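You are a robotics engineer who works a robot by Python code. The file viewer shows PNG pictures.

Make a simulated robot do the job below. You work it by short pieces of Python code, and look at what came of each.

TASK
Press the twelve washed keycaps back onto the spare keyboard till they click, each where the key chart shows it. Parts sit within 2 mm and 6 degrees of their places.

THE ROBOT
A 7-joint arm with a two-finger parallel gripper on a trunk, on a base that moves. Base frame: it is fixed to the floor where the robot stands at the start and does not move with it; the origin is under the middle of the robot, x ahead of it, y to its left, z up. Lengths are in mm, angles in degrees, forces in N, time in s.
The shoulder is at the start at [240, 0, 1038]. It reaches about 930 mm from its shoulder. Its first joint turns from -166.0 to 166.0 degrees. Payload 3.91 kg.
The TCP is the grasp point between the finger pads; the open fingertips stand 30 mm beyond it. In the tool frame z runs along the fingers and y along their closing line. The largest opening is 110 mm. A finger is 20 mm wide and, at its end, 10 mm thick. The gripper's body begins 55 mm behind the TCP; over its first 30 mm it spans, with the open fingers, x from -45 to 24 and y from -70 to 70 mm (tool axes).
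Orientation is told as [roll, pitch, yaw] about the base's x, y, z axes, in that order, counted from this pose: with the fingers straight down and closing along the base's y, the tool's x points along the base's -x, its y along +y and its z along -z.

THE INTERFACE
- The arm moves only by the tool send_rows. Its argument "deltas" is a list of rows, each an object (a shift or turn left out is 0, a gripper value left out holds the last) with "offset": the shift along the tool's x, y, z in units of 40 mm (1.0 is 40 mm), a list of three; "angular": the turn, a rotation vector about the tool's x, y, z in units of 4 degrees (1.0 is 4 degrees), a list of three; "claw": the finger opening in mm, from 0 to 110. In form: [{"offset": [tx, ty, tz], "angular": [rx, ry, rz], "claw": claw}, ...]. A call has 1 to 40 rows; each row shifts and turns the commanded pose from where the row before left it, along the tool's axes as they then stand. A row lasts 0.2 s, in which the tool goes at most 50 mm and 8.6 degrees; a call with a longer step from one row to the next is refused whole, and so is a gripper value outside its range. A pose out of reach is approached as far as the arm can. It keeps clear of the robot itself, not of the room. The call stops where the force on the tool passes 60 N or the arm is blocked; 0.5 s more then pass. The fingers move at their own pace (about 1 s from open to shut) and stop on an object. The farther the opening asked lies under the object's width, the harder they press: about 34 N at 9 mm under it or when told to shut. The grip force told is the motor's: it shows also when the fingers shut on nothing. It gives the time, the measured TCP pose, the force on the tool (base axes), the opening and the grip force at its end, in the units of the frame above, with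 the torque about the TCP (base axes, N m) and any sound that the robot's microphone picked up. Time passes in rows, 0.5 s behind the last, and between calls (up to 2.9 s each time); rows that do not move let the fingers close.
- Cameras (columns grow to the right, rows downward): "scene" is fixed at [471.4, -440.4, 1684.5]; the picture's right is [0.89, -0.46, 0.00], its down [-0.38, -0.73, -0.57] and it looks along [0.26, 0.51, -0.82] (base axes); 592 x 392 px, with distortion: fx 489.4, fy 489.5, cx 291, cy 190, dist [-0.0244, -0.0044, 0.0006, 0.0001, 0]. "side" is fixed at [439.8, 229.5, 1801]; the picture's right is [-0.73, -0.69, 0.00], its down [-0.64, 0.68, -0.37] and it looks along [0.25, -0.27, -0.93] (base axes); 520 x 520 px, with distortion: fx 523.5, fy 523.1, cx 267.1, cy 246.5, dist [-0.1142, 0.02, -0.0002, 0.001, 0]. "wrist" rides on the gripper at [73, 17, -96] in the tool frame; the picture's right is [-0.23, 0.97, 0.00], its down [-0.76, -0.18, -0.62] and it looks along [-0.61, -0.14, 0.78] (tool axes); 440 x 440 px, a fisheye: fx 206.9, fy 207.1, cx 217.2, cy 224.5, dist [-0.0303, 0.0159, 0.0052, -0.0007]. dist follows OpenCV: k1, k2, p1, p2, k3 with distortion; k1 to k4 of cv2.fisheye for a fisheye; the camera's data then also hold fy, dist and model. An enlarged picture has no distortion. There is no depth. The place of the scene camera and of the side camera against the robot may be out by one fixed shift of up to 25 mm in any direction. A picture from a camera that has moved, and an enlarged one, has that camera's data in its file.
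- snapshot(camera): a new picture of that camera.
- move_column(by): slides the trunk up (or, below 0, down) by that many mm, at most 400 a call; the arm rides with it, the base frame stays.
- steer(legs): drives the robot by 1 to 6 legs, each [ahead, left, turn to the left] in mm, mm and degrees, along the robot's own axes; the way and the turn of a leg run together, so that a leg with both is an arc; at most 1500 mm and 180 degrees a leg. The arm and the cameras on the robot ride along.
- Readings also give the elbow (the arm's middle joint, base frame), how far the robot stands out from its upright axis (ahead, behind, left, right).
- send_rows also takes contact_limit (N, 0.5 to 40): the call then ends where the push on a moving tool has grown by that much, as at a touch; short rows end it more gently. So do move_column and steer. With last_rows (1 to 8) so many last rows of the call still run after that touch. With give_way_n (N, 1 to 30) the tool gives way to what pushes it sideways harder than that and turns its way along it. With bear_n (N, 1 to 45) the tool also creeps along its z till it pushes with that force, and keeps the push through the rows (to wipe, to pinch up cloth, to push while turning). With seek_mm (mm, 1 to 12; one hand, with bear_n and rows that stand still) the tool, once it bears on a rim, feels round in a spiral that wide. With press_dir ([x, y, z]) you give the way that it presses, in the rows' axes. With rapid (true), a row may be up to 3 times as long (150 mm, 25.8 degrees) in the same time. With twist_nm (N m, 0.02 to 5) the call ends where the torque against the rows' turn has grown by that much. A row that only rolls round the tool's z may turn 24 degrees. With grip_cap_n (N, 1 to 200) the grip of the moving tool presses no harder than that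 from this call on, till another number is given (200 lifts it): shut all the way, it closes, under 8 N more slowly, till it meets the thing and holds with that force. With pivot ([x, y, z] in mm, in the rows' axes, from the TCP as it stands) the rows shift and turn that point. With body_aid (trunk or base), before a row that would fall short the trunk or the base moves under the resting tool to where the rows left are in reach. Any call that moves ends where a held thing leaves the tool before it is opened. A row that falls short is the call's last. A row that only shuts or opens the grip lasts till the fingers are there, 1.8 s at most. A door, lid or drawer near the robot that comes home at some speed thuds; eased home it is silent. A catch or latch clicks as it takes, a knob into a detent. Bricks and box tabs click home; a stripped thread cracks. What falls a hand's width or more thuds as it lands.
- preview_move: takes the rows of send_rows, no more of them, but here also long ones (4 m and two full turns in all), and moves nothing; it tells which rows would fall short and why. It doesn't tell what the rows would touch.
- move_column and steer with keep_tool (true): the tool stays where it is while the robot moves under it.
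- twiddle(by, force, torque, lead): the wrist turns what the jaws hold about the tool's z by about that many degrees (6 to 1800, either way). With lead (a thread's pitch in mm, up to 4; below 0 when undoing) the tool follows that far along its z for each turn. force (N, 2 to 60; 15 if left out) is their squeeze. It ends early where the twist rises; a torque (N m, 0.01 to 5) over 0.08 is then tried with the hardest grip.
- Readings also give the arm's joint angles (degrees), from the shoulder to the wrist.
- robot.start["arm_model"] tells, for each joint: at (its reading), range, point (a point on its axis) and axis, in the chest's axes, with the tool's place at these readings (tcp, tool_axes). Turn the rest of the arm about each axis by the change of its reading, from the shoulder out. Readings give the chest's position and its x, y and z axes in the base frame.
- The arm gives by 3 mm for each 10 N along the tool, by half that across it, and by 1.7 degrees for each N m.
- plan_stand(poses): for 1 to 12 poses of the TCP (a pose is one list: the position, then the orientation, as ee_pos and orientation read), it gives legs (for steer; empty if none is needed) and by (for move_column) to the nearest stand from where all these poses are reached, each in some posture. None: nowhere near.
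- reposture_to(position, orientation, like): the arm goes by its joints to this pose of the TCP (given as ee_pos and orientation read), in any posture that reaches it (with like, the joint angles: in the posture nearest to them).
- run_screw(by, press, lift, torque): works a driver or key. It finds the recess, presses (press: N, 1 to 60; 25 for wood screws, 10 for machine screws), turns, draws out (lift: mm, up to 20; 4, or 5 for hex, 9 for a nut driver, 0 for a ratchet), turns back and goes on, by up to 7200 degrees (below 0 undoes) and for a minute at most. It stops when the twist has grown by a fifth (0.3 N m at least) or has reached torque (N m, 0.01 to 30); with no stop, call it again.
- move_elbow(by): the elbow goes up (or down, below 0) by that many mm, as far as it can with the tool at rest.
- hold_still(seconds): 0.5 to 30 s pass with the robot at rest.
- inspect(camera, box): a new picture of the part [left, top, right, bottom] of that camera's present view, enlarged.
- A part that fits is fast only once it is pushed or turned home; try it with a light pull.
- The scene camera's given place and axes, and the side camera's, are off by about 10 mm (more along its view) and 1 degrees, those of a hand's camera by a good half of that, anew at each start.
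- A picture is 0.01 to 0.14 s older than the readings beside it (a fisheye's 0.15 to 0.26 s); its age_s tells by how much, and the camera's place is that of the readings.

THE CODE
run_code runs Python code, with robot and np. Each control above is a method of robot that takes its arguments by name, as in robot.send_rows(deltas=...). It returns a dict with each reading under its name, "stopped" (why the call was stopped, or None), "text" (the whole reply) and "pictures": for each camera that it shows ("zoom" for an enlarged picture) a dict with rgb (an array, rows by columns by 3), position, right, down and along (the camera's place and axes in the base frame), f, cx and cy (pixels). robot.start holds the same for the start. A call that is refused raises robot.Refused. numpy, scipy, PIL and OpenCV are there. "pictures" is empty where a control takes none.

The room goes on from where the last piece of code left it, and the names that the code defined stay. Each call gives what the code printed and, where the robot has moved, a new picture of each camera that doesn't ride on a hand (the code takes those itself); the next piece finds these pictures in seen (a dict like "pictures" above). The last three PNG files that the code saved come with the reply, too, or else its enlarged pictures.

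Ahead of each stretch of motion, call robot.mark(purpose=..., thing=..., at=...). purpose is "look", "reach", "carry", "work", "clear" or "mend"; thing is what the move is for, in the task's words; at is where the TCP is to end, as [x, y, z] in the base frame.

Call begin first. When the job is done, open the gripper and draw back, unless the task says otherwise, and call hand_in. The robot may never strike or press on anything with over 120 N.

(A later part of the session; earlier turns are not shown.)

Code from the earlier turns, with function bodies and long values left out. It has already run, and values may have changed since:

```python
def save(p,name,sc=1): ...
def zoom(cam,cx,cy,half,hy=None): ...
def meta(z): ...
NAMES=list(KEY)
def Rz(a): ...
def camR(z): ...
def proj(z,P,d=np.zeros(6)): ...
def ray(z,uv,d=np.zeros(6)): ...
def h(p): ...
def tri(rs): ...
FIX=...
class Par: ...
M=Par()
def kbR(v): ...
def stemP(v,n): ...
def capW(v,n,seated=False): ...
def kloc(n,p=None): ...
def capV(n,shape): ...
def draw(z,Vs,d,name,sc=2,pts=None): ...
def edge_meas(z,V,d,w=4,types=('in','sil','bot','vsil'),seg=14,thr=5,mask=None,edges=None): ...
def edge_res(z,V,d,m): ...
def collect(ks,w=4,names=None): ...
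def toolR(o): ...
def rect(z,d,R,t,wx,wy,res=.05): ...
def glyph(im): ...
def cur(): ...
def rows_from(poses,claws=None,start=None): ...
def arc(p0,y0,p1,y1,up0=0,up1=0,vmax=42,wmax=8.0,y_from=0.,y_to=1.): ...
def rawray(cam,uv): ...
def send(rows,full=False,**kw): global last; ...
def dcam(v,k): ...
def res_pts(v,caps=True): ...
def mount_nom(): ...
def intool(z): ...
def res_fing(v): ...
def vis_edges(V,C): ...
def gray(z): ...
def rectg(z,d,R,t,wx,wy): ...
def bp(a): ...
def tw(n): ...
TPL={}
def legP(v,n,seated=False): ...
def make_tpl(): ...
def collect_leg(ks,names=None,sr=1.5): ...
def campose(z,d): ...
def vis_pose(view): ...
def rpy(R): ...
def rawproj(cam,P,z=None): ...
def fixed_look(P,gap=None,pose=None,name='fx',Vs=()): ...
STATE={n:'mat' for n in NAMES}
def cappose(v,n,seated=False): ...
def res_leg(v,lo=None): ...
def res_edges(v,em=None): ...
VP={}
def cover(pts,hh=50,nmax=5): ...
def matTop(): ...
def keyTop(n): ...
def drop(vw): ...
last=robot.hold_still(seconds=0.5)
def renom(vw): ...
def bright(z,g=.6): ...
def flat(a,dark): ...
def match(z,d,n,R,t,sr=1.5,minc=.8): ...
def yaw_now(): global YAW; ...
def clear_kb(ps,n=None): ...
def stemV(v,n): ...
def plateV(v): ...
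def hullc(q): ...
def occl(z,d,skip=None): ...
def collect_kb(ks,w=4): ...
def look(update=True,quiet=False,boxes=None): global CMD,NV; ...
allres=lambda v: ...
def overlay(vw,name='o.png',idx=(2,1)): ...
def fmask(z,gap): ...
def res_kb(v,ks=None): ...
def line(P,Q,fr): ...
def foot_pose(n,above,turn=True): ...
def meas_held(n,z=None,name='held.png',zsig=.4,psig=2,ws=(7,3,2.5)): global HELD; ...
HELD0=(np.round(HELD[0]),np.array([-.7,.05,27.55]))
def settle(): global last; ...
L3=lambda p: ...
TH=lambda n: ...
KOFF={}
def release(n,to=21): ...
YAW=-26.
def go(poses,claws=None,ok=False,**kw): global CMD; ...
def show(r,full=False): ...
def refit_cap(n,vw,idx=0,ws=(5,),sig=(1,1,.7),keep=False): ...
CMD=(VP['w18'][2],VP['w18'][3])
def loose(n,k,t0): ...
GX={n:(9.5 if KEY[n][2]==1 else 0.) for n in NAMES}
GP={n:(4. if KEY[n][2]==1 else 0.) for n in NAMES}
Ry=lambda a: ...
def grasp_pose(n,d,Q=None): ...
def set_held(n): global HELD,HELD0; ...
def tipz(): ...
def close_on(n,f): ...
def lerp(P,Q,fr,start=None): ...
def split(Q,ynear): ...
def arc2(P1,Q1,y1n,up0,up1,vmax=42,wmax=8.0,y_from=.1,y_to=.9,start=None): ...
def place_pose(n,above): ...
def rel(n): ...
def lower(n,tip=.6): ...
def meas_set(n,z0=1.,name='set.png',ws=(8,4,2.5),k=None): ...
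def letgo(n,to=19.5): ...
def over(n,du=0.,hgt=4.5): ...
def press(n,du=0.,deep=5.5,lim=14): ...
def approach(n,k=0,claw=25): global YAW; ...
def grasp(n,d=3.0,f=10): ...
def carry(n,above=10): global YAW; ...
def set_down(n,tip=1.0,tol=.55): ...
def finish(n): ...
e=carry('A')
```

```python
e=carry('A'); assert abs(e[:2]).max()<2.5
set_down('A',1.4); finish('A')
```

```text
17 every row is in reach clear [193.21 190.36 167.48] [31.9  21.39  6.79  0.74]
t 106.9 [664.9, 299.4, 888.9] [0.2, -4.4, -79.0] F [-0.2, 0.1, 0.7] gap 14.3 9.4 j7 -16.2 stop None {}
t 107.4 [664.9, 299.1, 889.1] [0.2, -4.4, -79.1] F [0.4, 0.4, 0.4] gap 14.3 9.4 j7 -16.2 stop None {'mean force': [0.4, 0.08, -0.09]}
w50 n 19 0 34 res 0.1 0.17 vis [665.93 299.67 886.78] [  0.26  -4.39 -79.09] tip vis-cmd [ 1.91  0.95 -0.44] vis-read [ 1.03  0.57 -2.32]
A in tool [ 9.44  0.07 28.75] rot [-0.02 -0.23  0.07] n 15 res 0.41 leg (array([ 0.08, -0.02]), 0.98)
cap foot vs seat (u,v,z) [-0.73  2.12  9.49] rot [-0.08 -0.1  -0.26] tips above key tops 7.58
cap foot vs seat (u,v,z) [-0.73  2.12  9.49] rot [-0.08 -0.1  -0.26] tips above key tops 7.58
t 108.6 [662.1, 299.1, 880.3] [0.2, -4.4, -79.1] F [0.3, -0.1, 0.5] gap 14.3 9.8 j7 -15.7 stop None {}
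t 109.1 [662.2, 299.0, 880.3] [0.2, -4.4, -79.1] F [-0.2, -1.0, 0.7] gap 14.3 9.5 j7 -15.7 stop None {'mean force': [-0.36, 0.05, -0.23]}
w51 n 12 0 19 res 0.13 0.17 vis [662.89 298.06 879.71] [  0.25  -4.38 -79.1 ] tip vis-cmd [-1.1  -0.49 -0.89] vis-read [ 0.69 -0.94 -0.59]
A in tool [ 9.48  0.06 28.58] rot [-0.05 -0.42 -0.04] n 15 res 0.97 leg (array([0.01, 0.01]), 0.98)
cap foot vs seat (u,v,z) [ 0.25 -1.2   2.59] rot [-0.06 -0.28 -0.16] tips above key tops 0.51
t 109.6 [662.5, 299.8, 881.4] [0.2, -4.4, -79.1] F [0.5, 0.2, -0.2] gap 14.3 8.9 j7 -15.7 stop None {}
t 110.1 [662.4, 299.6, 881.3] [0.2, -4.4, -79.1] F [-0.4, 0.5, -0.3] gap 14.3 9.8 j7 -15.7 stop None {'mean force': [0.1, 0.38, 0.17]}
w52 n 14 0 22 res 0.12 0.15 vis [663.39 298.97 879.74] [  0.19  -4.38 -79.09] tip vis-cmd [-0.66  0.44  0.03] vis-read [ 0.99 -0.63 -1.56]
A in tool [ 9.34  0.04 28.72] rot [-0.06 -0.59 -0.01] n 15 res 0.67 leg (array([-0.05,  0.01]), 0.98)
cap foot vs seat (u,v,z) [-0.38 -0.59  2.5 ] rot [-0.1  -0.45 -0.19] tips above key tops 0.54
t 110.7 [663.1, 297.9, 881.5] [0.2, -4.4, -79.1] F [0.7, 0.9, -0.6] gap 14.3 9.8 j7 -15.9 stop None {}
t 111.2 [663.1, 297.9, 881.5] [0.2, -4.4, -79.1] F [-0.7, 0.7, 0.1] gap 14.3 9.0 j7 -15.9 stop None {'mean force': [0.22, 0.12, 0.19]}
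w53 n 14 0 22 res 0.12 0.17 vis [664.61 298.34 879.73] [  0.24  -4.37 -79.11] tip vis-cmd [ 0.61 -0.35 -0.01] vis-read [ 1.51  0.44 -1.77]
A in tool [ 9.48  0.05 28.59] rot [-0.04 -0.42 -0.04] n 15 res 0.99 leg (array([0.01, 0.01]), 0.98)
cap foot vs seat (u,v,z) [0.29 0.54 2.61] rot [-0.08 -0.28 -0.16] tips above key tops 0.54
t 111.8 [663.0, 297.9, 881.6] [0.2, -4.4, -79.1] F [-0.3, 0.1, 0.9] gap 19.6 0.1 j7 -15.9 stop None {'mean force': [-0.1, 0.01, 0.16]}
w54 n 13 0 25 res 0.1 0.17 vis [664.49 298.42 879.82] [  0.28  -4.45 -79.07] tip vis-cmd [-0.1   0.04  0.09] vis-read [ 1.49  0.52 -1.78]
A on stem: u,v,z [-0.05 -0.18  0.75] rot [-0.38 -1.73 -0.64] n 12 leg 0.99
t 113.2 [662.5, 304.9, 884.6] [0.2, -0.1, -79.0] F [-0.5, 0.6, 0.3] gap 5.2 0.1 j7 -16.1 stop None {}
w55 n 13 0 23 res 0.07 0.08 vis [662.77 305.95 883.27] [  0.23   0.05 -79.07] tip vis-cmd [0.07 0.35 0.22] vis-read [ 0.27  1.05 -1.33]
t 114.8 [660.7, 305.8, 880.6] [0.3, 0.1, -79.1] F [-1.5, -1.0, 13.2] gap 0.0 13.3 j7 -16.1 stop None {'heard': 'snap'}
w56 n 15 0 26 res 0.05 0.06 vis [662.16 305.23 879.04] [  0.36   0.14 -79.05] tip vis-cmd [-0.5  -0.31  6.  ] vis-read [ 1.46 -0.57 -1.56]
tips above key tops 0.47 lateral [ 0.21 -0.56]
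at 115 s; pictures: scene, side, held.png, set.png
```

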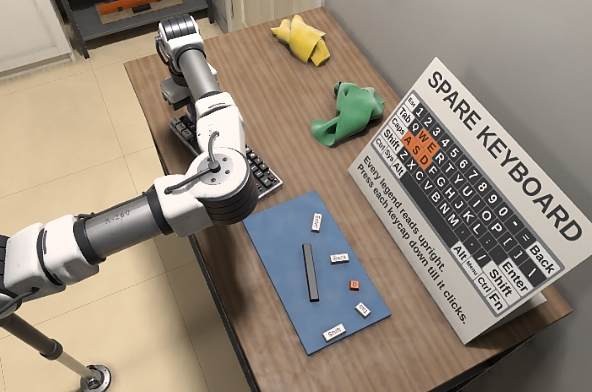

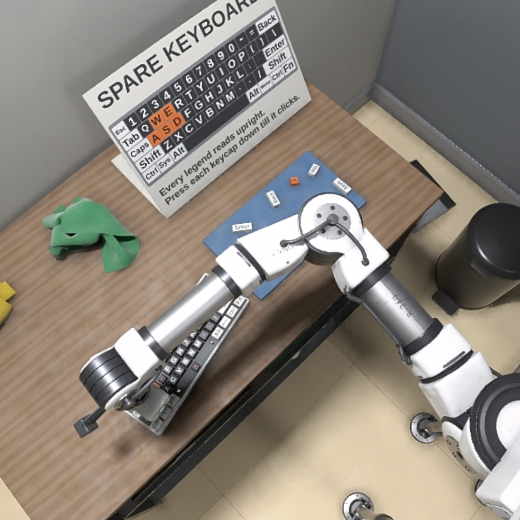

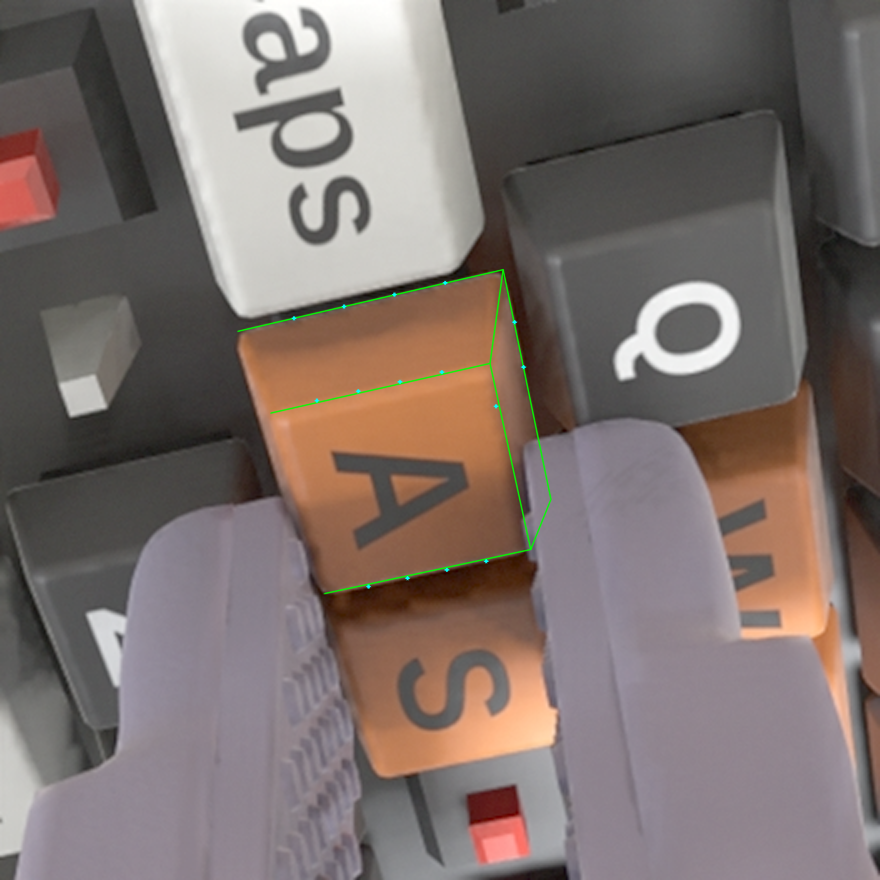

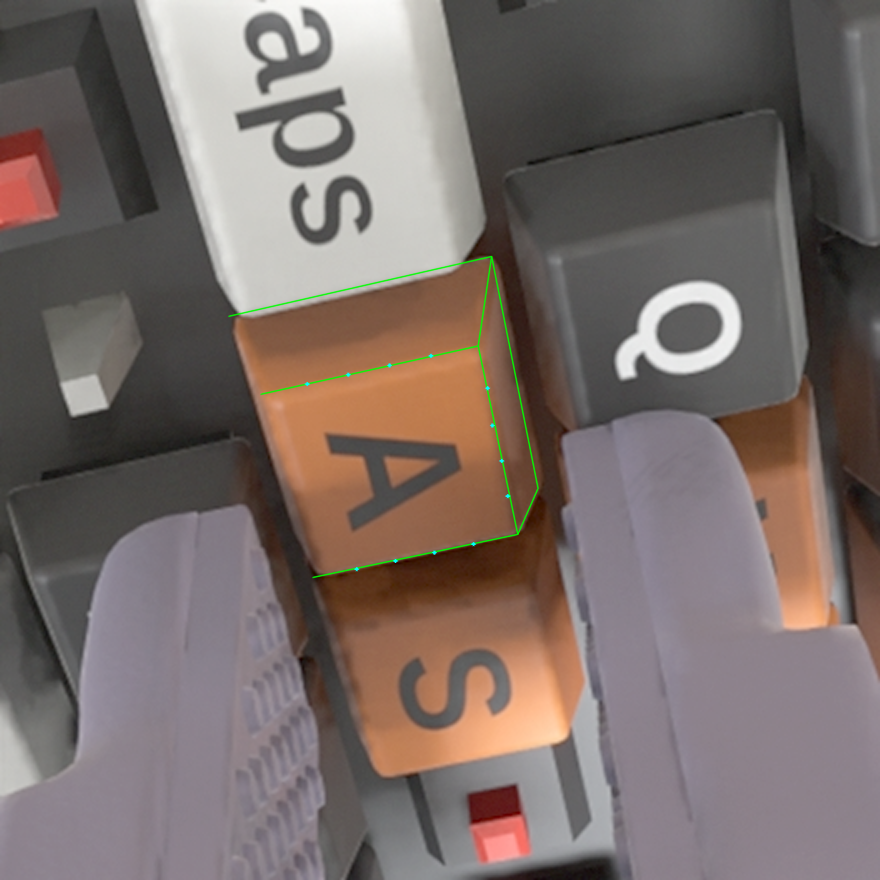

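```python
def letgo(n):
    robot.mark(purpose='clear',thing=TH(n),at=L3(CMD[0]))
    go([CMD],[last['finger_gap']+5]); STATE[n]='set'; look(); return meas_set(n)
def set_down(n,tip=1.5,tol=.8):
    e=lower(n,tip)
    for i in range(2):
        if abs(e[:2]).max()<=tol: break
        t=tipz()-keyTop(n)[2]
        go([foot_pose(n,e[2]-max(0,t-tip),False)]*2); settle(); look(); meas_held(n,psig=.6); e=rel(n)
    assert abs(e[:2]).max()<=tol+.1 and e[2]<5.6
    x=letgo(n)
    assert x[2]<2.2 and abs(x[3:]).max()<3.5
    return x
def over(n,du=0.,hgt=4.5):
    Q=toolR([0,0,M.v['kb'][3]+KOFF[n]]); P=keyTop(n)+kbR(M.v)[:,0]*du+[0,0,30+hgt]
    robot.mark(purpose='work',thing=TH(n),at=L3(P-[0,0,hgt]))
    up=(CMD[0]+[0,0,keyTop(n)[2]+hgt+.5-tipz()],CMD[1])
    ps=[up]+lerp(P,Q,[.25,.65,1,1] if last['finger_gap']<23 else [.15,.4,.65,.9,1,1],up)
    go(ps,[None,None]+[0]*(len(ps)-2),grip_cap_n=12); look()
GX['Tab']=9.5; GP['Tab']=4.
approach('Tab',90,35); ok=grasp('Tab',3.0); assert ok
e=carry('Tab')
```

```text
18 every row is in reach min clear 34.00782889852467
t 118.7 [750.9, -239.2, 870.6] [0.4, -4.1, -165.7] F [-1.1, 0.4, -0.4] gap 35.2 0.1 j7 3.9 stop None {}
t 119.2 [749.4, -240.1, 869.9] [0.4, -4.1, -165.4] F [-0.3, -0.2, -0.3] gap 35.2 0.1 j7 3.9 stop None {'mean force': [-0.13, 0.26, 0.1]}
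w57 n 4 11 0 res 0.26 0 vis [ 749.98 -240.18  869.47] [   0.53   -3.91 -165.49] tip vis-cmd [ 0.51 -0.06  2.19] vis-read [ 0.58 -0.08 -0.43]
Tab seen vs model [-0.01 -0.    0.02] 21
t 121.3 [750.6, -239.2, 864.8] [0.4, -4.1, -165.4] F [-0.1, 0.3, 0.3] gap 24.4 10.1 j7 4.0 stop None {'mean force': [0.08, 0.18, -0.21]}
t 121.8 [750.7, -239.1, 864.9] [0.4, -4.1, -165.4] F [0.5, -0.6, 0.6] gap 24.4 8.6 j7 4.0 stop None {'mean force': [-0.18, 0.15, -0.16]}
w58 n 2 8 0 res 0.27 0 vis [ 749.78 -240.65  863.04] [   0.55   -3.93 -165.46] tip vis-cmd [ 0.28 -0.49  0.28] vis-read [-0.92 -1.55 -1.86]
depth 2.74
Tab in tool [ 9.06  0.1  27.92] rot [-0.03 -0.36 -0.11] n 17 res 0.43 leg (array([0.01, 0.04]), 0.98)
27 every row is in reach clear [279.64 275.49 253.31] [29.5  21.33  6.96  0.72]
t 127.6 [684.3, 339.7, 889.7] [0.8, -3.6, 10.8] F [-1.0, 0.2, 0.3] gap 24.3 8.7 j7 -107.0 stop None {}
t 128.1 [684.6, 339.5, 889.8] [0.8, -3.5, 10.8] F [-0.4, 0.0, 0.2] gap 24.3 9.2 j7 -107.0 stop None {'mean force': [0.27, -0.16, -0.29]}
w59 n 69 1 46 res 0.07 0.14 vis [685.49 339.29 888.75] [ 0.82 -3.43 10.74] tip vis-cmd [1.98 1.04 2.34] vis-read [ 0.89 -0.21 -1.05]
Tab in tool [ 9.24  0.09 27.77] rot [-0.01 -0.6   0.02] n 17 res 0.45 leg (array([0.01, 0.08]), 0.99)
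cap foot vs seat (u,v,z) [-0.72  2.02 12.57] rot [ 0.02  0.31 -0.38] tips above key tops 9.67
at 128 s; pictures: scene, side, pre.png, held.png
```

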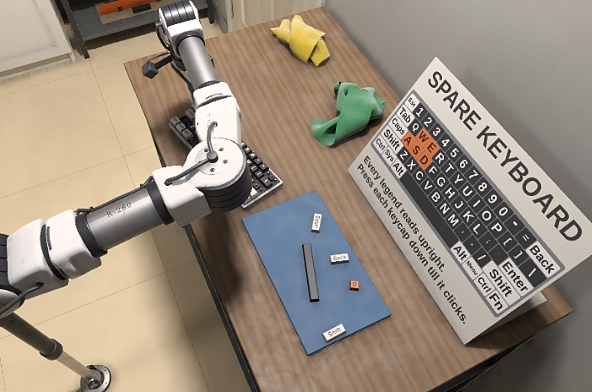

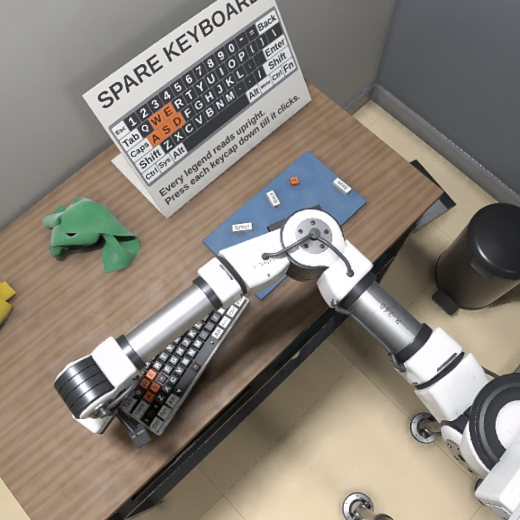

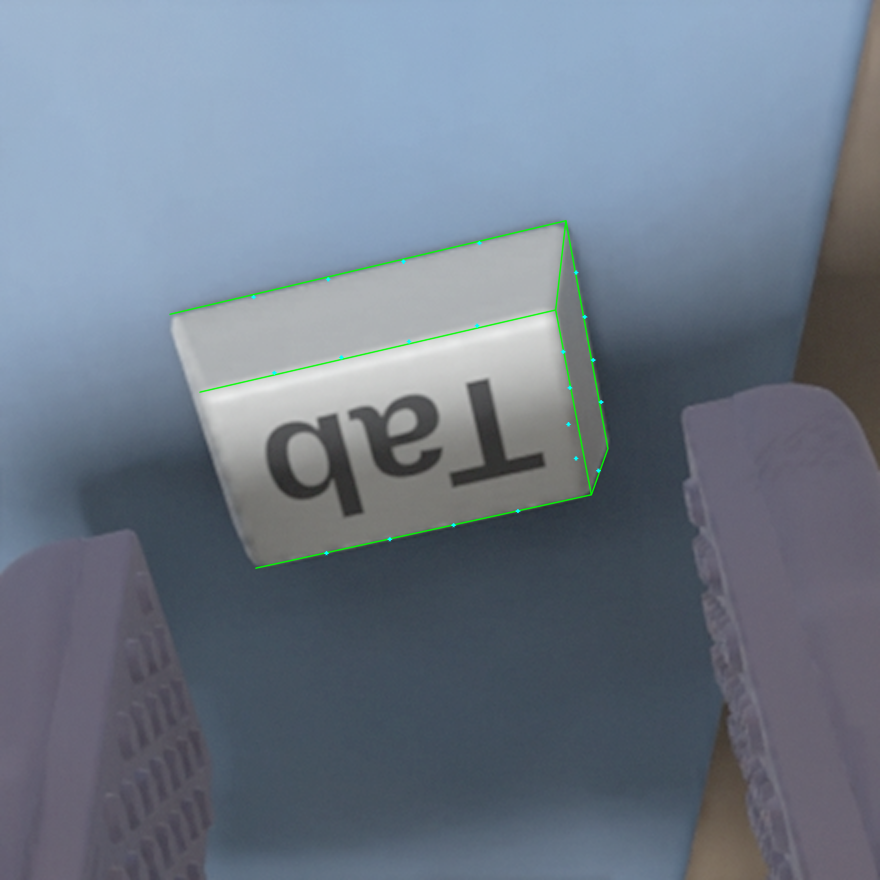

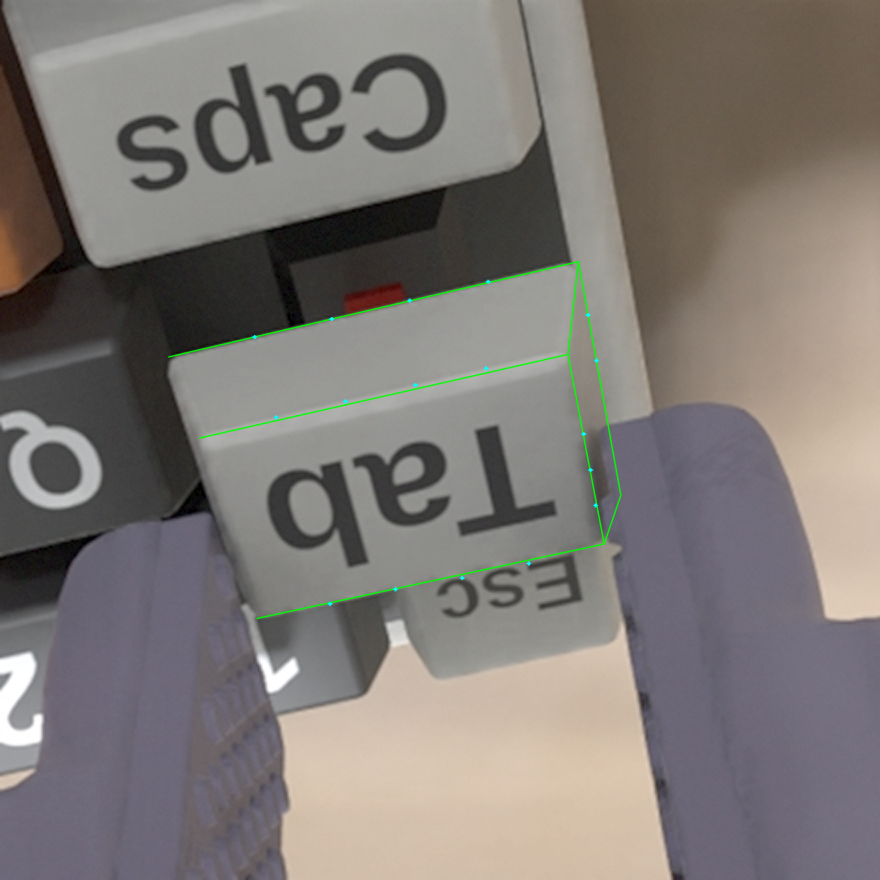

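```python
set_down('Tab'); finish('Tab')
approach('Shift',0); ok=grasp('Shift',3.1,12); print(ok)
```

```text
cap foot vs seat (u,v,z) [-0.72  2.02 12.57] rot [ 0.02  0.31 -0.38] tips above key tops 9.67
t 129.2 [683.1, 337.7, 881.1] [0.8, -3.5, 10.8] F [-0.3, 0.1, 0.4] gap 24.3 8.4 j7 -106.6 stop None {}
t 129.7 [683.0, 337.6, 881.1] [0.8, -3.5, 10.8] F [0.4, -1.8, 0.4] gap 24.3 9.4 j7 -106.6 stop None {'mean force': [-0.12, 0.08, -0.02]}
w60 n 65 1 49 res 0.07 0.16 vis [683.42 337.97 880.48] [ 0.82 -3.44 10.73] tip vis-cmd [-0.21 -0.23 -0.1 ] vis-read [ 0.42  0.37 -0.62]
Tab in tool [ 9.25  0.1  27.76] rot [-0.04 -0.23  0.02] n 16 res 0.48 leg (array([0.01, 0.06]), 0.99)
cap foot vs seat (u,v,z) [ 0.17 -0.32  4.31] rot [-0.34  0.33 -0.38] tips above key tops 1.4
t 130.5 [683.1, 337.6, 881.2] [0.8, -3.5, 10.8] F [-0.3, 0.6, 0.3] gap 29.4 0.1 j7 -106.6 stop None {'mean force': [-0.08, 0.01, 0.04]}
w61 n 65 1 49 res 0.07 0.15 vis [683.44 337.98 880.52] [ 0.82 -3.44 10.73] tip vis-cmd [0.01 0.02 0.04] vis-read [ 0.34  0.38 -0.68]
Tab on stem: u,v,z [-0.39  0.05  1.37] rot [ 1.45 -0.54 -0.04] n 11 leg 0.99
t 132.4 [675.3, 337.6, 884.6] [0.3, -0.3, 11.2] F [0.0, 0.0, 0.9] gap 11.4 0.0 j7 -107.6 stop None {}
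w62 n 41 0 23 res 0.07 0.16 vis [676.71 337.39 883.17] [ 0.27 -0.21 11.12] tip vis-cmd [0.66 0.25 0.11] vis-read [ 1.41 -0.21 -1.43]
t 134.2 [674.2, 336.6, 881.1] [0.3, -0.3, 11.2] F [-0.5, -0.8, 12.0] gap 0.1 2.6 j7 -107.3 stop None {'heard': 'snap'}
w63 n 73 1 52 res 0.08 0.15 vis [675.3  337.34 880.06] [ 0.31 -0.33 11.13] tip vis-cmd [-0.69  0.22  7.  ] vis-read [ 1.1   0.74 -1.04]
tips above key tops 1.45 lateral [-0.34 -0.64]
19 every row is in reach min clear 34.751339871530575
t 138.3 [690.0, -250.4, 868.6] [-0.3, 0.3, -0.3] F [-0.3, 0.4, -0.3] gap 24.9 0.1 j7 -158.5 stop None {}
t 138.8 [689.9, -250.2, 869.1] [-0.3, 0.2, -0.3] F [0.7, -0.4, -0.2] gap 24.9 0.1 j7 -158.4 stop None {'mean force': [0.16, -0.2, -0.05]}
w64 n 1 5 0 res 0.15 0 vis [ 688.9  -250.8   868.23] [-0.18  0.22 -0.33] tip vis-cmd [-1.06 -1.11  1.54] vis-read [-1.   -0.6  -0.87]
Shift seen vs model [-0.04 -0.01 -0.04] 21
t 140.9 [691.4, -248.6, 863.0] [-0.3, 0.2, -0.3] F [0.7, 0.5, 0.0] gap 15.0 10.5 j7 -158.4 stop None {'mean force': [-0.25, 0.05, 0.0]}
t 141.4 [691.4, -248.6, 863.0] [-0.3, 0.2, -0.3] F [0.4, -0.5, 0.4] gap 15.0 10.0 j7 -158.4 stop None {'mean force': [0.26, -0.05, -0.02]}
numpy/_core/fromnumeric.py:3860: RuntimeWarning: Mean of empty slice.
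  return _methods._mean(a, axis=axis, dtype=dtype,
numpy/_core/_methods.py:144: RuntimeWarning: invalid value encountered in scalar divide
  ret = ret.dtype.type(ret / rcount)
w65 n 0 1 0 res nan 0 vis [ 690.99 -247.99  862.77] [-0.23  0.23 -0.29] tip vis-cmd [1.04 1.68 0.69] vis-read [-0.41  0.61 -0.23]
depth 2.45
Shift in tool [-0.07 -0.11 27.96] rot [-0.08 -0.58  0.05] n 13 res 0.45 leg (array([ 0.14, -0.03]), 0.97)
True
at 141 s; pictures: scene, side, set.png, pre.png, held.png
```

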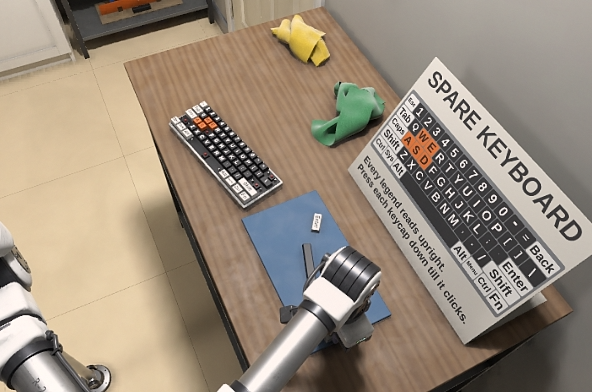

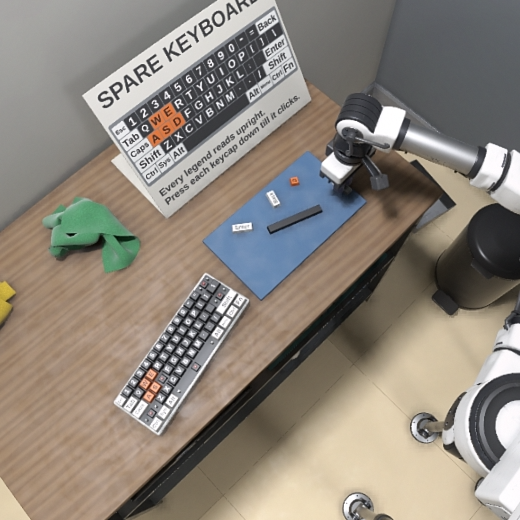

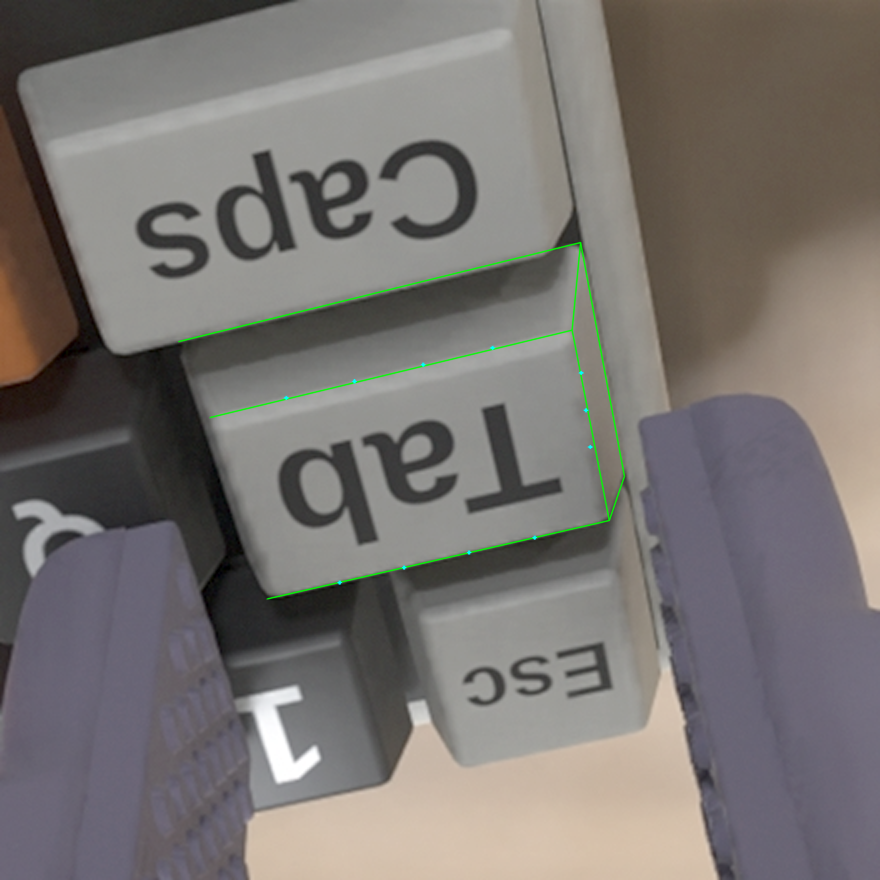

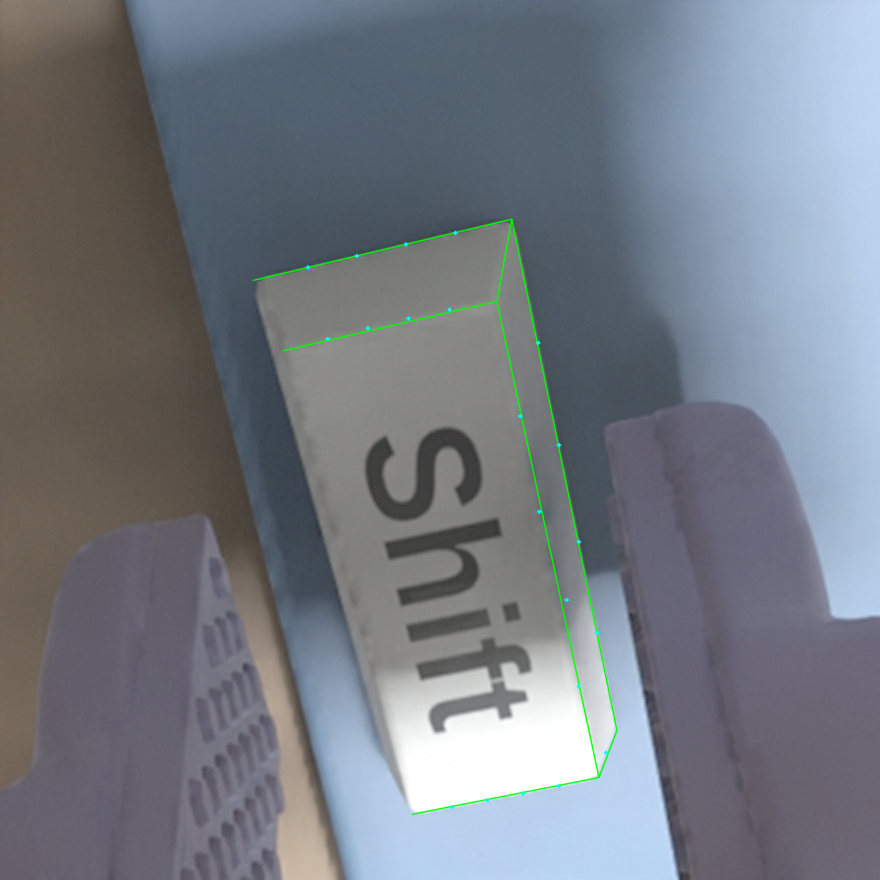

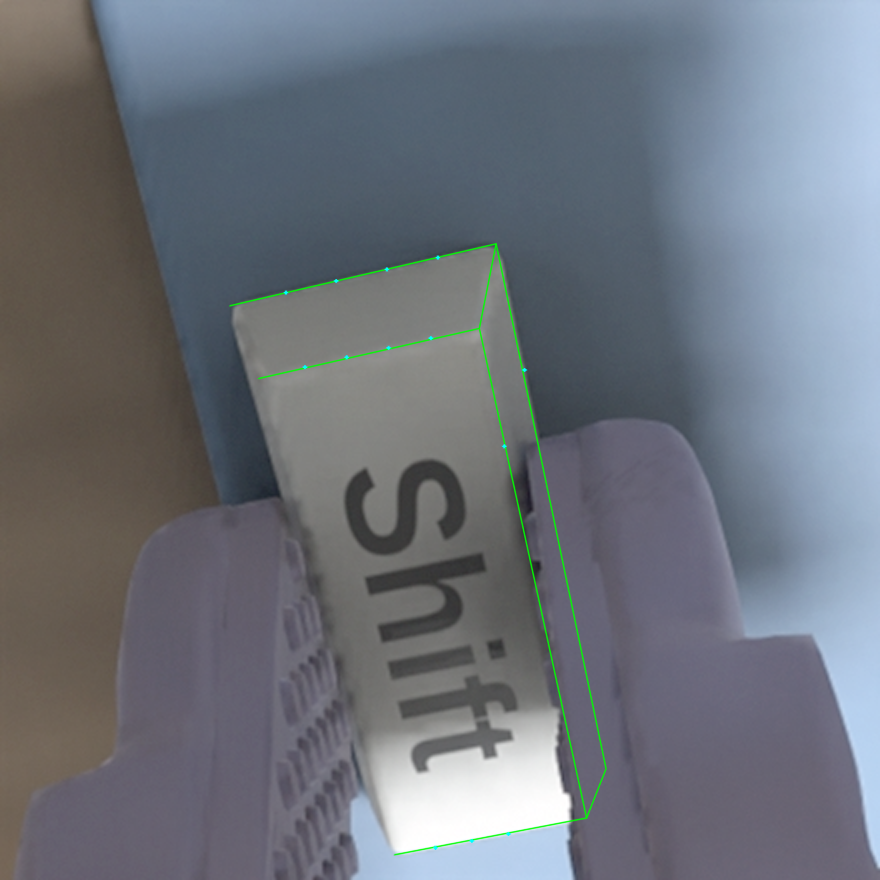

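```python
def check(names=None,show_img=True):
    zs={'s':[zoom('side',155,392,44),zoom('side',215,305,44),zoom('side',185,350,44)],'c':[zoom('scene',212,134,50),zoom('scene',245,178,50)]}
    Rk=kbR(M.v); out={}
    for n in [n for n in TPL if n in FIX or STATE[n] in('on','set')]:
        t=legP(M.v,n,True); rs={}
        for c,l in zs.items():
            for z in l:
                o=match(z,M.v[c],n,Rk,t,2.5,.75)
                if o: rs[c]=ray(z,o[0],M.v[c]); break
        if len(rs)==2: out[n]=Rk.T@(tri(list(rs.values()))-t)
    F=np.array([out[n] for n in out if n in FIX]); print('fixed keys',len(F),F.mean(0),F.std(0))
    for n in NAMES:
        if n in out: print(n,out[n]-F.mean(0))
    if show_img: save(zs['s'][0],'ks.png',2); save(zs['c'][0],'kc.png',2)
    return zs
zs=check()
```

```text
fixed keys 49 [ 0.04 -0.02 -0.06] [0.03 0.02 0.12]
Esc [-0.18  0.03  0.24]
Tab [-0.2   0.08  0.23]
W [-0.1   0.12  0.14]
E [-0.18  0.01  0.11]
Caps [-0.08  0.13  0.21]
A [-0.27  0.12  0.15]
S [-0.15  0.07  0.11]
at 141 s; pictures: ks.png, kc.png
```

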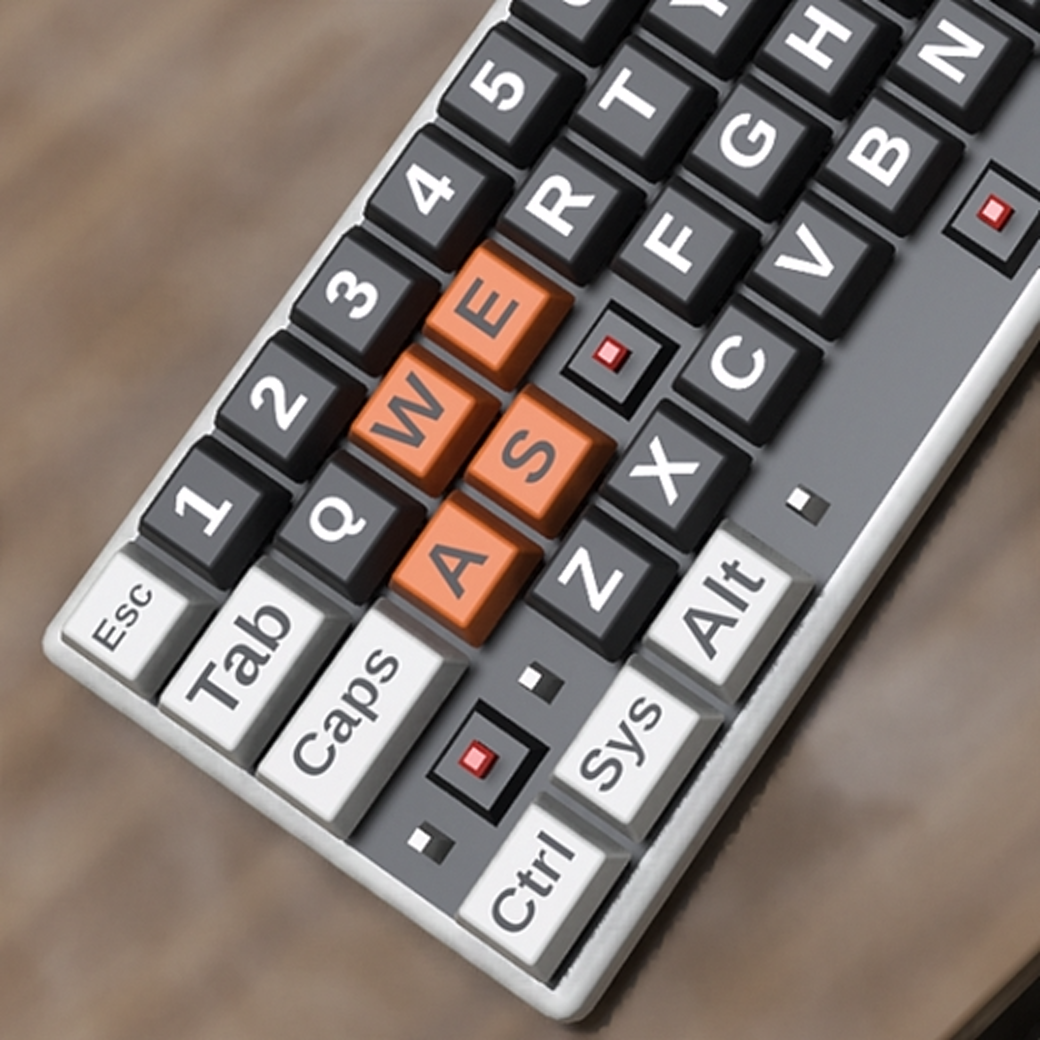

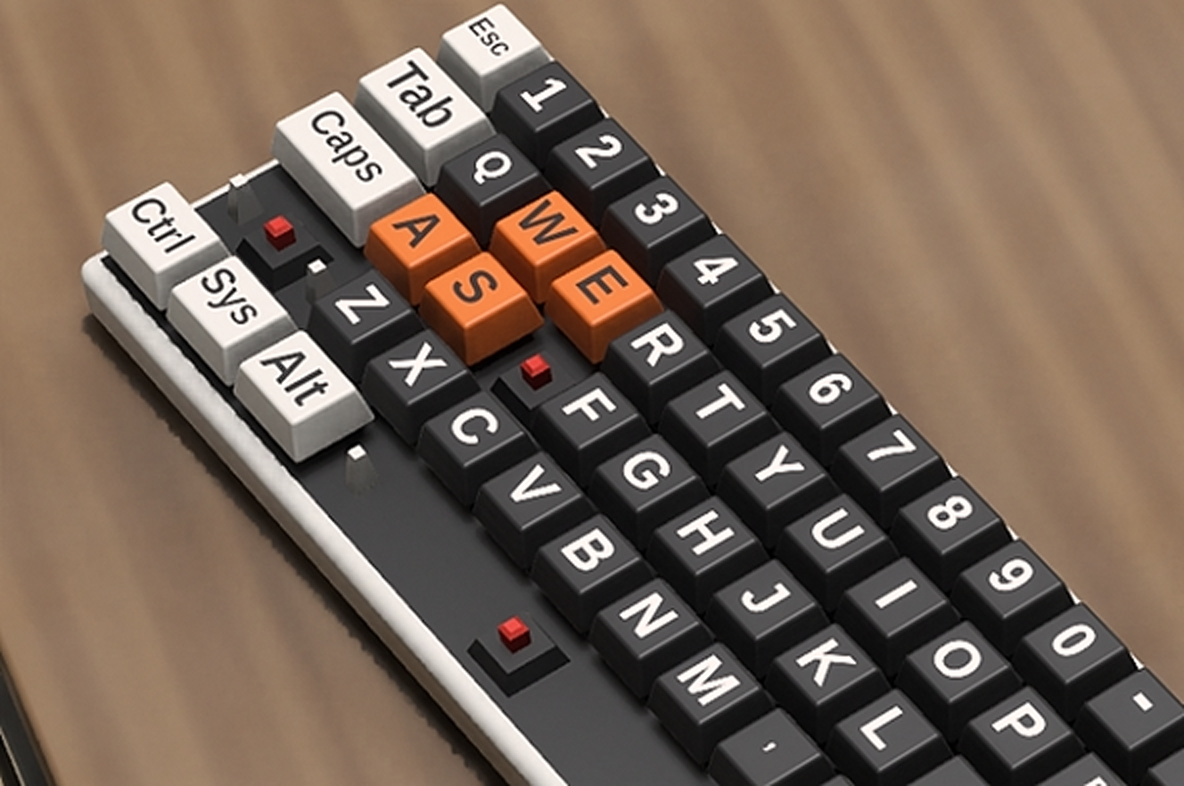

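```python
CMD=(VP['w65'][2],VP['w65'][1])
HELD0=(HELD0[0],np.array([0.15,0,27.6])); meas_held('Shift',psig=.6,name=None)
def press(n,du=0.,deep=6.5,lim=18):
    global CMD
    Q=CMD[1]; P=keyTop(n)+kbR(M.v)[:,0]*du-Q[:,2]*30; z0=CMD[0][2]-P[2]
    zs=[min(z0-.5,3.2)]+list(np.linspace(1.5,-deep,6))
    r=go([(P+[0,0,z],Q) for z in zs],contact_limit=lim,ok=True); heard=str(r.get('heard'))
    while 'snap' not in heard and r['wrist_force'][2]<30:
        r=go([(CMD[0]-[0,0,z],Q) for z in (1.2,2.4,3.4)],contact_limit=10,ok=True); heard=str(r.get('heard'))
        if CMD[0][2]<P[2]-17: break
    vw=look(); print('tips above key tops',round(tipz()-keyTop(n)[2],2),'lateral',(kbR(M.v).T@(CMD[0]+CMD[1][:,2]*30-keyTop(n)))[:2])
    CMD=(CMD[0]-[0,0,max(0,r['wrist_force'][2])*.43],CMD[1])
    return r
e=carry('Shift'); assert abs(e[:2]).max()<3
set_down('Shift'); finish('Shift')
```

```text
Shift in tool [ 0.14 -0.07 27.52] rot [-0.09 -0.4   0.04] n 13 res 0.39 leg (array([ 0.03, -0.01]), 0.97)
19 every row is in reach clear [277.58 273.96 248.51] [30.57 20.7   6.62  0.62]
t 145.6 [640.2, 323.9, 885.1] [-0.3, 0.1, -79.1] F [-0.5, -0.1, -0.2] gap 15.0 10.2 j7 -13.9 stop None {}
t 146.1 [640.1, 323.7, 885.3] [-0.2, 0.1, -79.0] F [0.8, 0.6, -1.1] gap 15.0 10.2 j7 -13.9 stop None {'mean force': [0.24, -0.22, 0.12]}
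w66 n 11 0 15 res 0.09 0.06 vis [641.65 324.29 883.71] [ -0.13   0.2  -79.03] tip vis-cmd [ 1.41  1.41 -1.66] vis-read [ 1.55  0.59 -1.59]
Shift in tool [ 0.09 -0.07 27.54] rot [-0.09 -0.62  0.01] n 13 res 0.47 leg (array([ 0.08, -0.01]), 0.99)
cap foot vs seat (u,v,z) [-0.97  1.68  8.31] rot [ 0.11 -0.62  0.1 ] tips above key tops 5.17
cap foot vs seat (u,v,z) [-0.97  1.68  8.31] rot [ 0.11 -0.62  0.1 ] tips above key tops 5.17
t 147.3 [638.6, 321.6, 880.9] [-0.2, 0.1, -79.0] F [-0.1, 0.2, -0.2] gap 15.0 10.4 j7 -13.6 stop None {}
t 147.8 [638.6, 321.6, 880.8] [-0.2, 0.1, -79.0] F [0.1, -0.3, -0.1] gap 15.0 10.2 j7 -13.6 stop None {'mean force': [0.22, 0.13, -0.41]}
w67 n 9 0 14 res 0.09 0.06 vis [639.58 322.94 880.47] [ -0.15   0.16 -79.  ] tip vis-cmd [-0.61 -0.11  0.43] vis-read [ 0.98  1.34 -0.33]
Shift in tool [ 0.11 -0.06 27.46] rot [-0.09 -0.54  0.01] n 13 res 0.38 leg (array([ 0.06, -0.  ]), 0.99)
cap foot vs seat (u,v,z) [-0.04 -0.62  5.16] rot [ 0.09 -0.58  0.13] tips above key tops 1.94
t 148.7 [638.6, 321.6, 880.8] [-0.2, 0.1, -79.0] F [0.1, 0.2, -0.1] gap 19.9 0.0 j7 -13.6 stop None {'mean force': [0.06, -0.15, -0.25]}
w68 n 13 0 14 res 0.08 0.09 vis [639.53 322.93 880.5 ] [ -0.11   0.2  -79.  ] tip vis-cmd [-0.03  0.01  0.03] vis-read [ 0.93  1.33 -0.3 ]
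Shift on stem: u,v,z [-0.09 -0.03  1.  ] rot [ 0.14 -0.85  0.4 ] n 10 leg 0.98
t 150.2 [639.5, 321.4, 884.4] [0.2, -0.3, -79.0] F [-0.1, 0.6, 0.0] gap 0.0 0.1 j7 -13.5 stop None {}
w69 n 11 0 14 res 0.11 0.11 vis [640.1  322.64 882.93] [  0.27  -0.14 -78.99] tip vis-cmd [ 0.19 -0.51 -0.08] vis-read [ 0.6   1.24 -1.47]
t 151.8 [639.2, 322.9, 880.1] [0.4, -0.1, -79.0] F [-0.7, -1.2, 15.4] gap 0.0 0.1 j7 -13.4 stop None {'heard': 'snap'}
w70 n 10 0 20 res 0.09 0.12 vis [640.36 323.48 879.14] [  0.41  -0.02 -78.96] tip vis-cmd [0.51 0.43 7.13] vis-read [ 1.16  0.58 -0.96]
tips above key tops 0.63 lateral [-0.32  0.57]
at 152 s; pictures: scene, side, held.png, set.png
```

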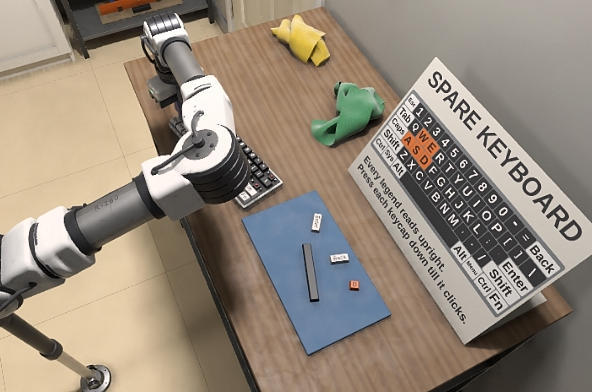

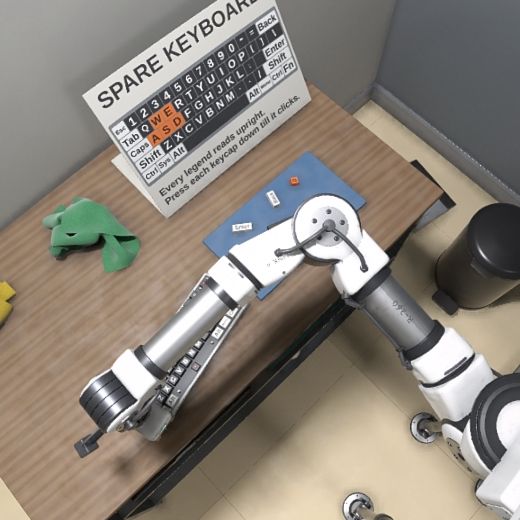

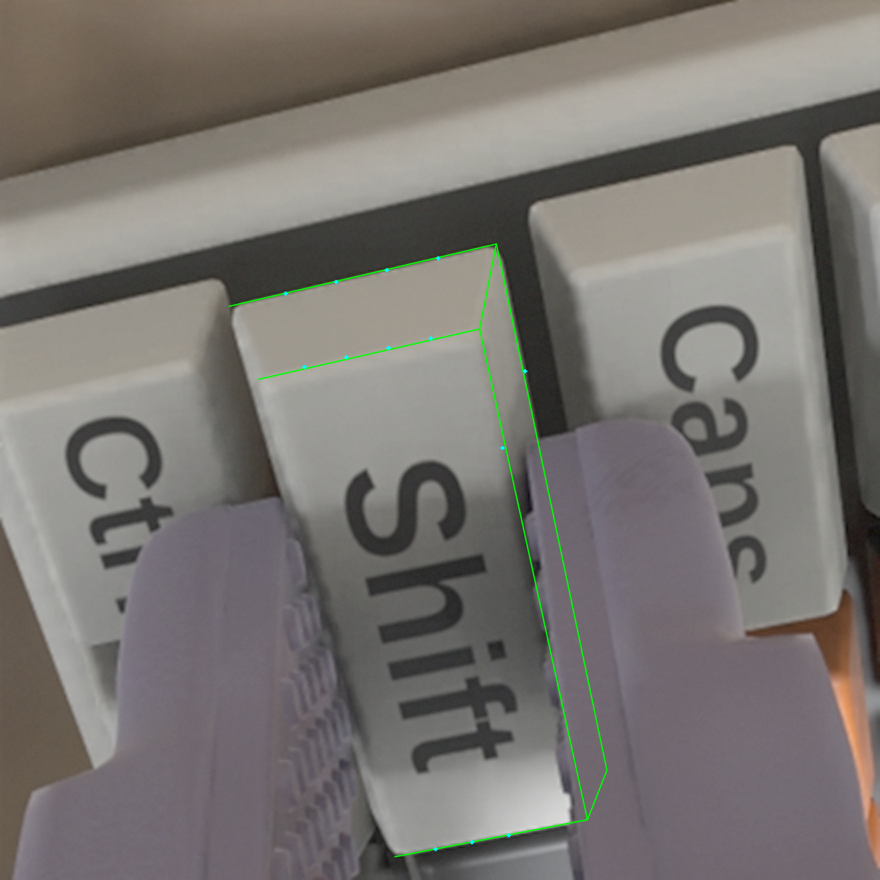

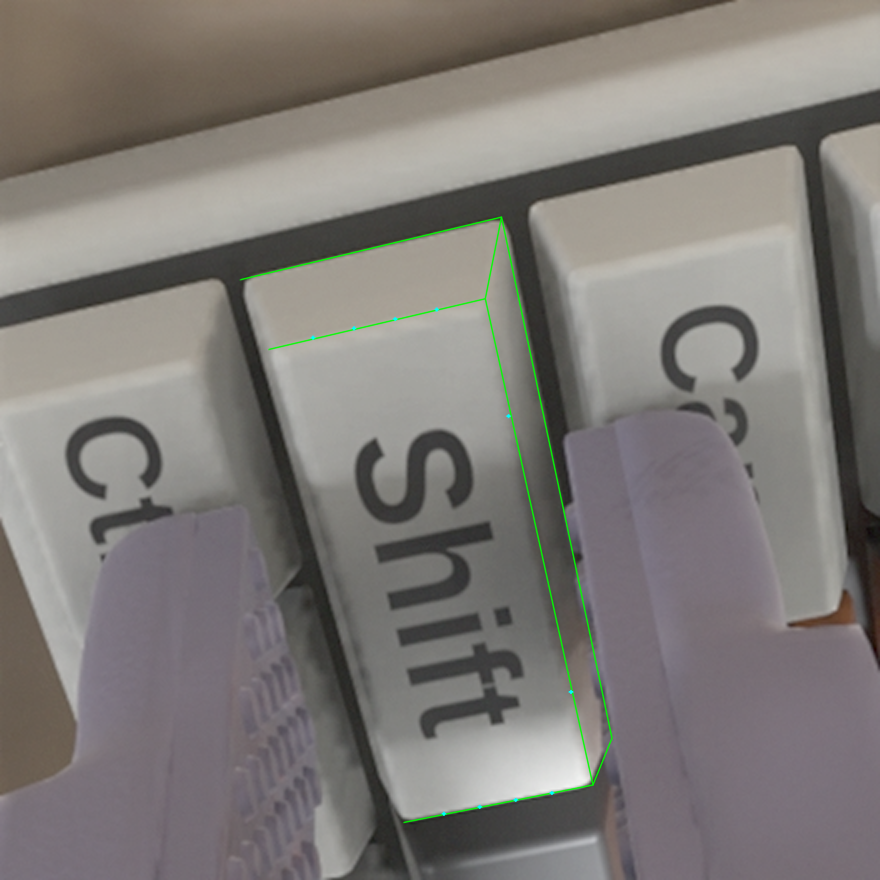

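```python
def grasp(n,d=3.0,f=10):
    P,Q=grasp_pose(n,d,CMD[1])
    dy=(M.v[n][2]+KOFF[n]-split(Q,YAW)[0])
    if abs(dy)>.7: P,Q=grasp_pose(n,d,Rz(dy)@Q)
    ps=line(P,Q,[.55,.9,1,1,1])
    go(ps,[None]*4+[0],grip_cap_n=f); settle()
    set_held(n); look(); set_held(n); dep=matTop()-tipz(); print('depth',round(dep,2)); meas_held(n,psig=.6)
    return last['finger_gap']>=14.25 and abs(last['mean force'][2])<1.3
approach('D',0); assert grasp('D',3.0); check(show_img=False)
e=carry('D'); assert abs(e[:2]).max()<3
set_down('D'); finish('D')
```

```text
18 every row is in reach min clear 33.05862050972085
t 155.7 [772.4, -196.7, 868.1] [0.1, -3.9, -34.1] F [-0.5, 0.0, -0.1] gap 25.2 0.1 j7 -120.4 stop None {}
t 156.2 [772.4, -196.5, 868.5] [0.0, -4.0, -34.1] F [0.4, -0.3, -0.6] gap 25.2 0.2 j7 -120.3 stop None {'mean force': [-0.18, -0.4, 0.11]}
w71 n 2 5 0 res 0.14 0 vis [ 771.83 -196.49  867.87] [ -0.07  -3.92 -34.2 ] tip vis-cmd [-3.57 -1.54  0.59] vis-read [-0.57  0.01 -0.63]
D seen vs model [ 0.01  0.03 -0.  ] 18
t 158.4 [774.4, -195.5, 863.0] [-0.4, -3.9, -34.0] F [-0.6, 0.3, 0.3] gap 14.7 6.2 j7 -120.5 stop None {'mean force': [0.02, 0.21, 0.27]}
t 158.9 [774.4, -195.3, 863.0] [-0.3, -3.9, -34.0] F [-0.1, -0.2, 0.1] gap 14.7 6.5 j7 -120.5 stop None {'mean force': [-0.03, 0.17, -0.07]}
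w72 n 1 2 0 res 0.11 0 vis [ 775.62 -195.52  862.25] [ -0.29  -3.99 -33.94] tip vis-cmd [ 0.24 -0.61 -0.51] vis-read [ 1.22 -0.22 -0.75]
depth 3.53
D in tool [ 9.82  0.08 27.16] rot [ 0.08 -0.35 -0.01] n 16 res 0.51 leg (array([-0.01,  0.01]), 0.99)
fixed keys 49 [ 0.04 -0.02 -0.06] [0.03 0.02 0.12]
Esc [-0.18  0.04  0.24]
Tab [-0.2   0.08  0.23]
W [-0.1   0.12  0.14]
E [-0.18  0.01  0.1 ]
Caps [-0.08  0.13  0.21]
A [-0.26  0.11  0.15]
S [-0.15  0.07  0.11]
Shift [-0.2  -0.    0.17]
16 every row is in reach clear [241.93 238.67 214.4 ] [32.22 21.69  6.9   0.72]
t 162.5 [670.2, 260.6, 887.6] [-0.4, -3.9, -79.2] F [1.0, 0.2, 0.6] gap 14.7 6.7 j7 -19.3 stop None {}
t 163.0 [670.2, 260.3, 887.5] [-0.3, -3.9, -79.1] F [0.8, -0.3, 0.0] gap 14.7 6.2 j7 -19.3 stop None {'mean force': [0.45, -0.36, 0.06]}
w73 n 21 0 5 res 0.11 0.13 vis [671.71 260.69 886.64] [ -0.25  -3.75 -79.19] tip vis-cmd [0.16 0.34 0.94] vis-read [ 1.51  0.39 -0.86]
D in tool [ 9.92  0.11 27.06] rot [ 0.08 -0.46 -0.  ] n 16 res 0.25 leg (array([ 0.11, -0.  ]), 0.98)
cap foot vs seat (u,v,z) [-0.36  0.22 11.08] rot [-0.12 -0.19  0.19] tips above key tops 7.51
cap foot vs seat (u,v,z) [-0.36  0.22 11.08] rot [-0.12 -0.19  0.19] tips above key tops 7.51
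t 164.1 [670.9, 260.7, 882.1] [-0.3, -3.9, -79.1] F [0.2, 0.4, 0.0] gap 14.7 6.5 j7 -19.2 stop None {}
t 164.6 [670.9, 260.6, 882.1] [-0.3, -3.9, -79.1] F [0.2, -0.1, 0.0] gap 14.7 6.7 j7 -19.2 stop None {'mean force': [-0.18, -0.21, -0.25]}
w74 n 20 0 5 res 0.09 0.16 vis [671.93 260.62 881.12] [ -0.28  -3.7  -79.19] tip vis-cmd [0.34 0.36 0.48] vis-read [ 1.03  0.02 -0.98]
D in tool [ 9.93  0.1  27.02] rot [ 0.08 -0.3  -0.02] n 15 res 0.35 leg (array([0.09, 0.01]), 0.98)
cap foot vs seat (u,v,z) [-0.32  0.39  5.6 ] rot [-0.15  0.02  0.21] tips above key tops 1.99
Traceback (most recent call last):
  File "code55", line 12, in <module>
    set_down('D'); finish('D')
    ~~~~~~~~^^^^^
  File "code51", line 11, in set_down
    assert abs(e[:2]).max()<=tol+.1 and e[2]<5.6
           ^^^^^^^^^^^^^^^^^^^^^^^^^^^^^^^^^^^^^
AssertionError
at 165 s; pictures: scene, side, pre.png, held.png
```

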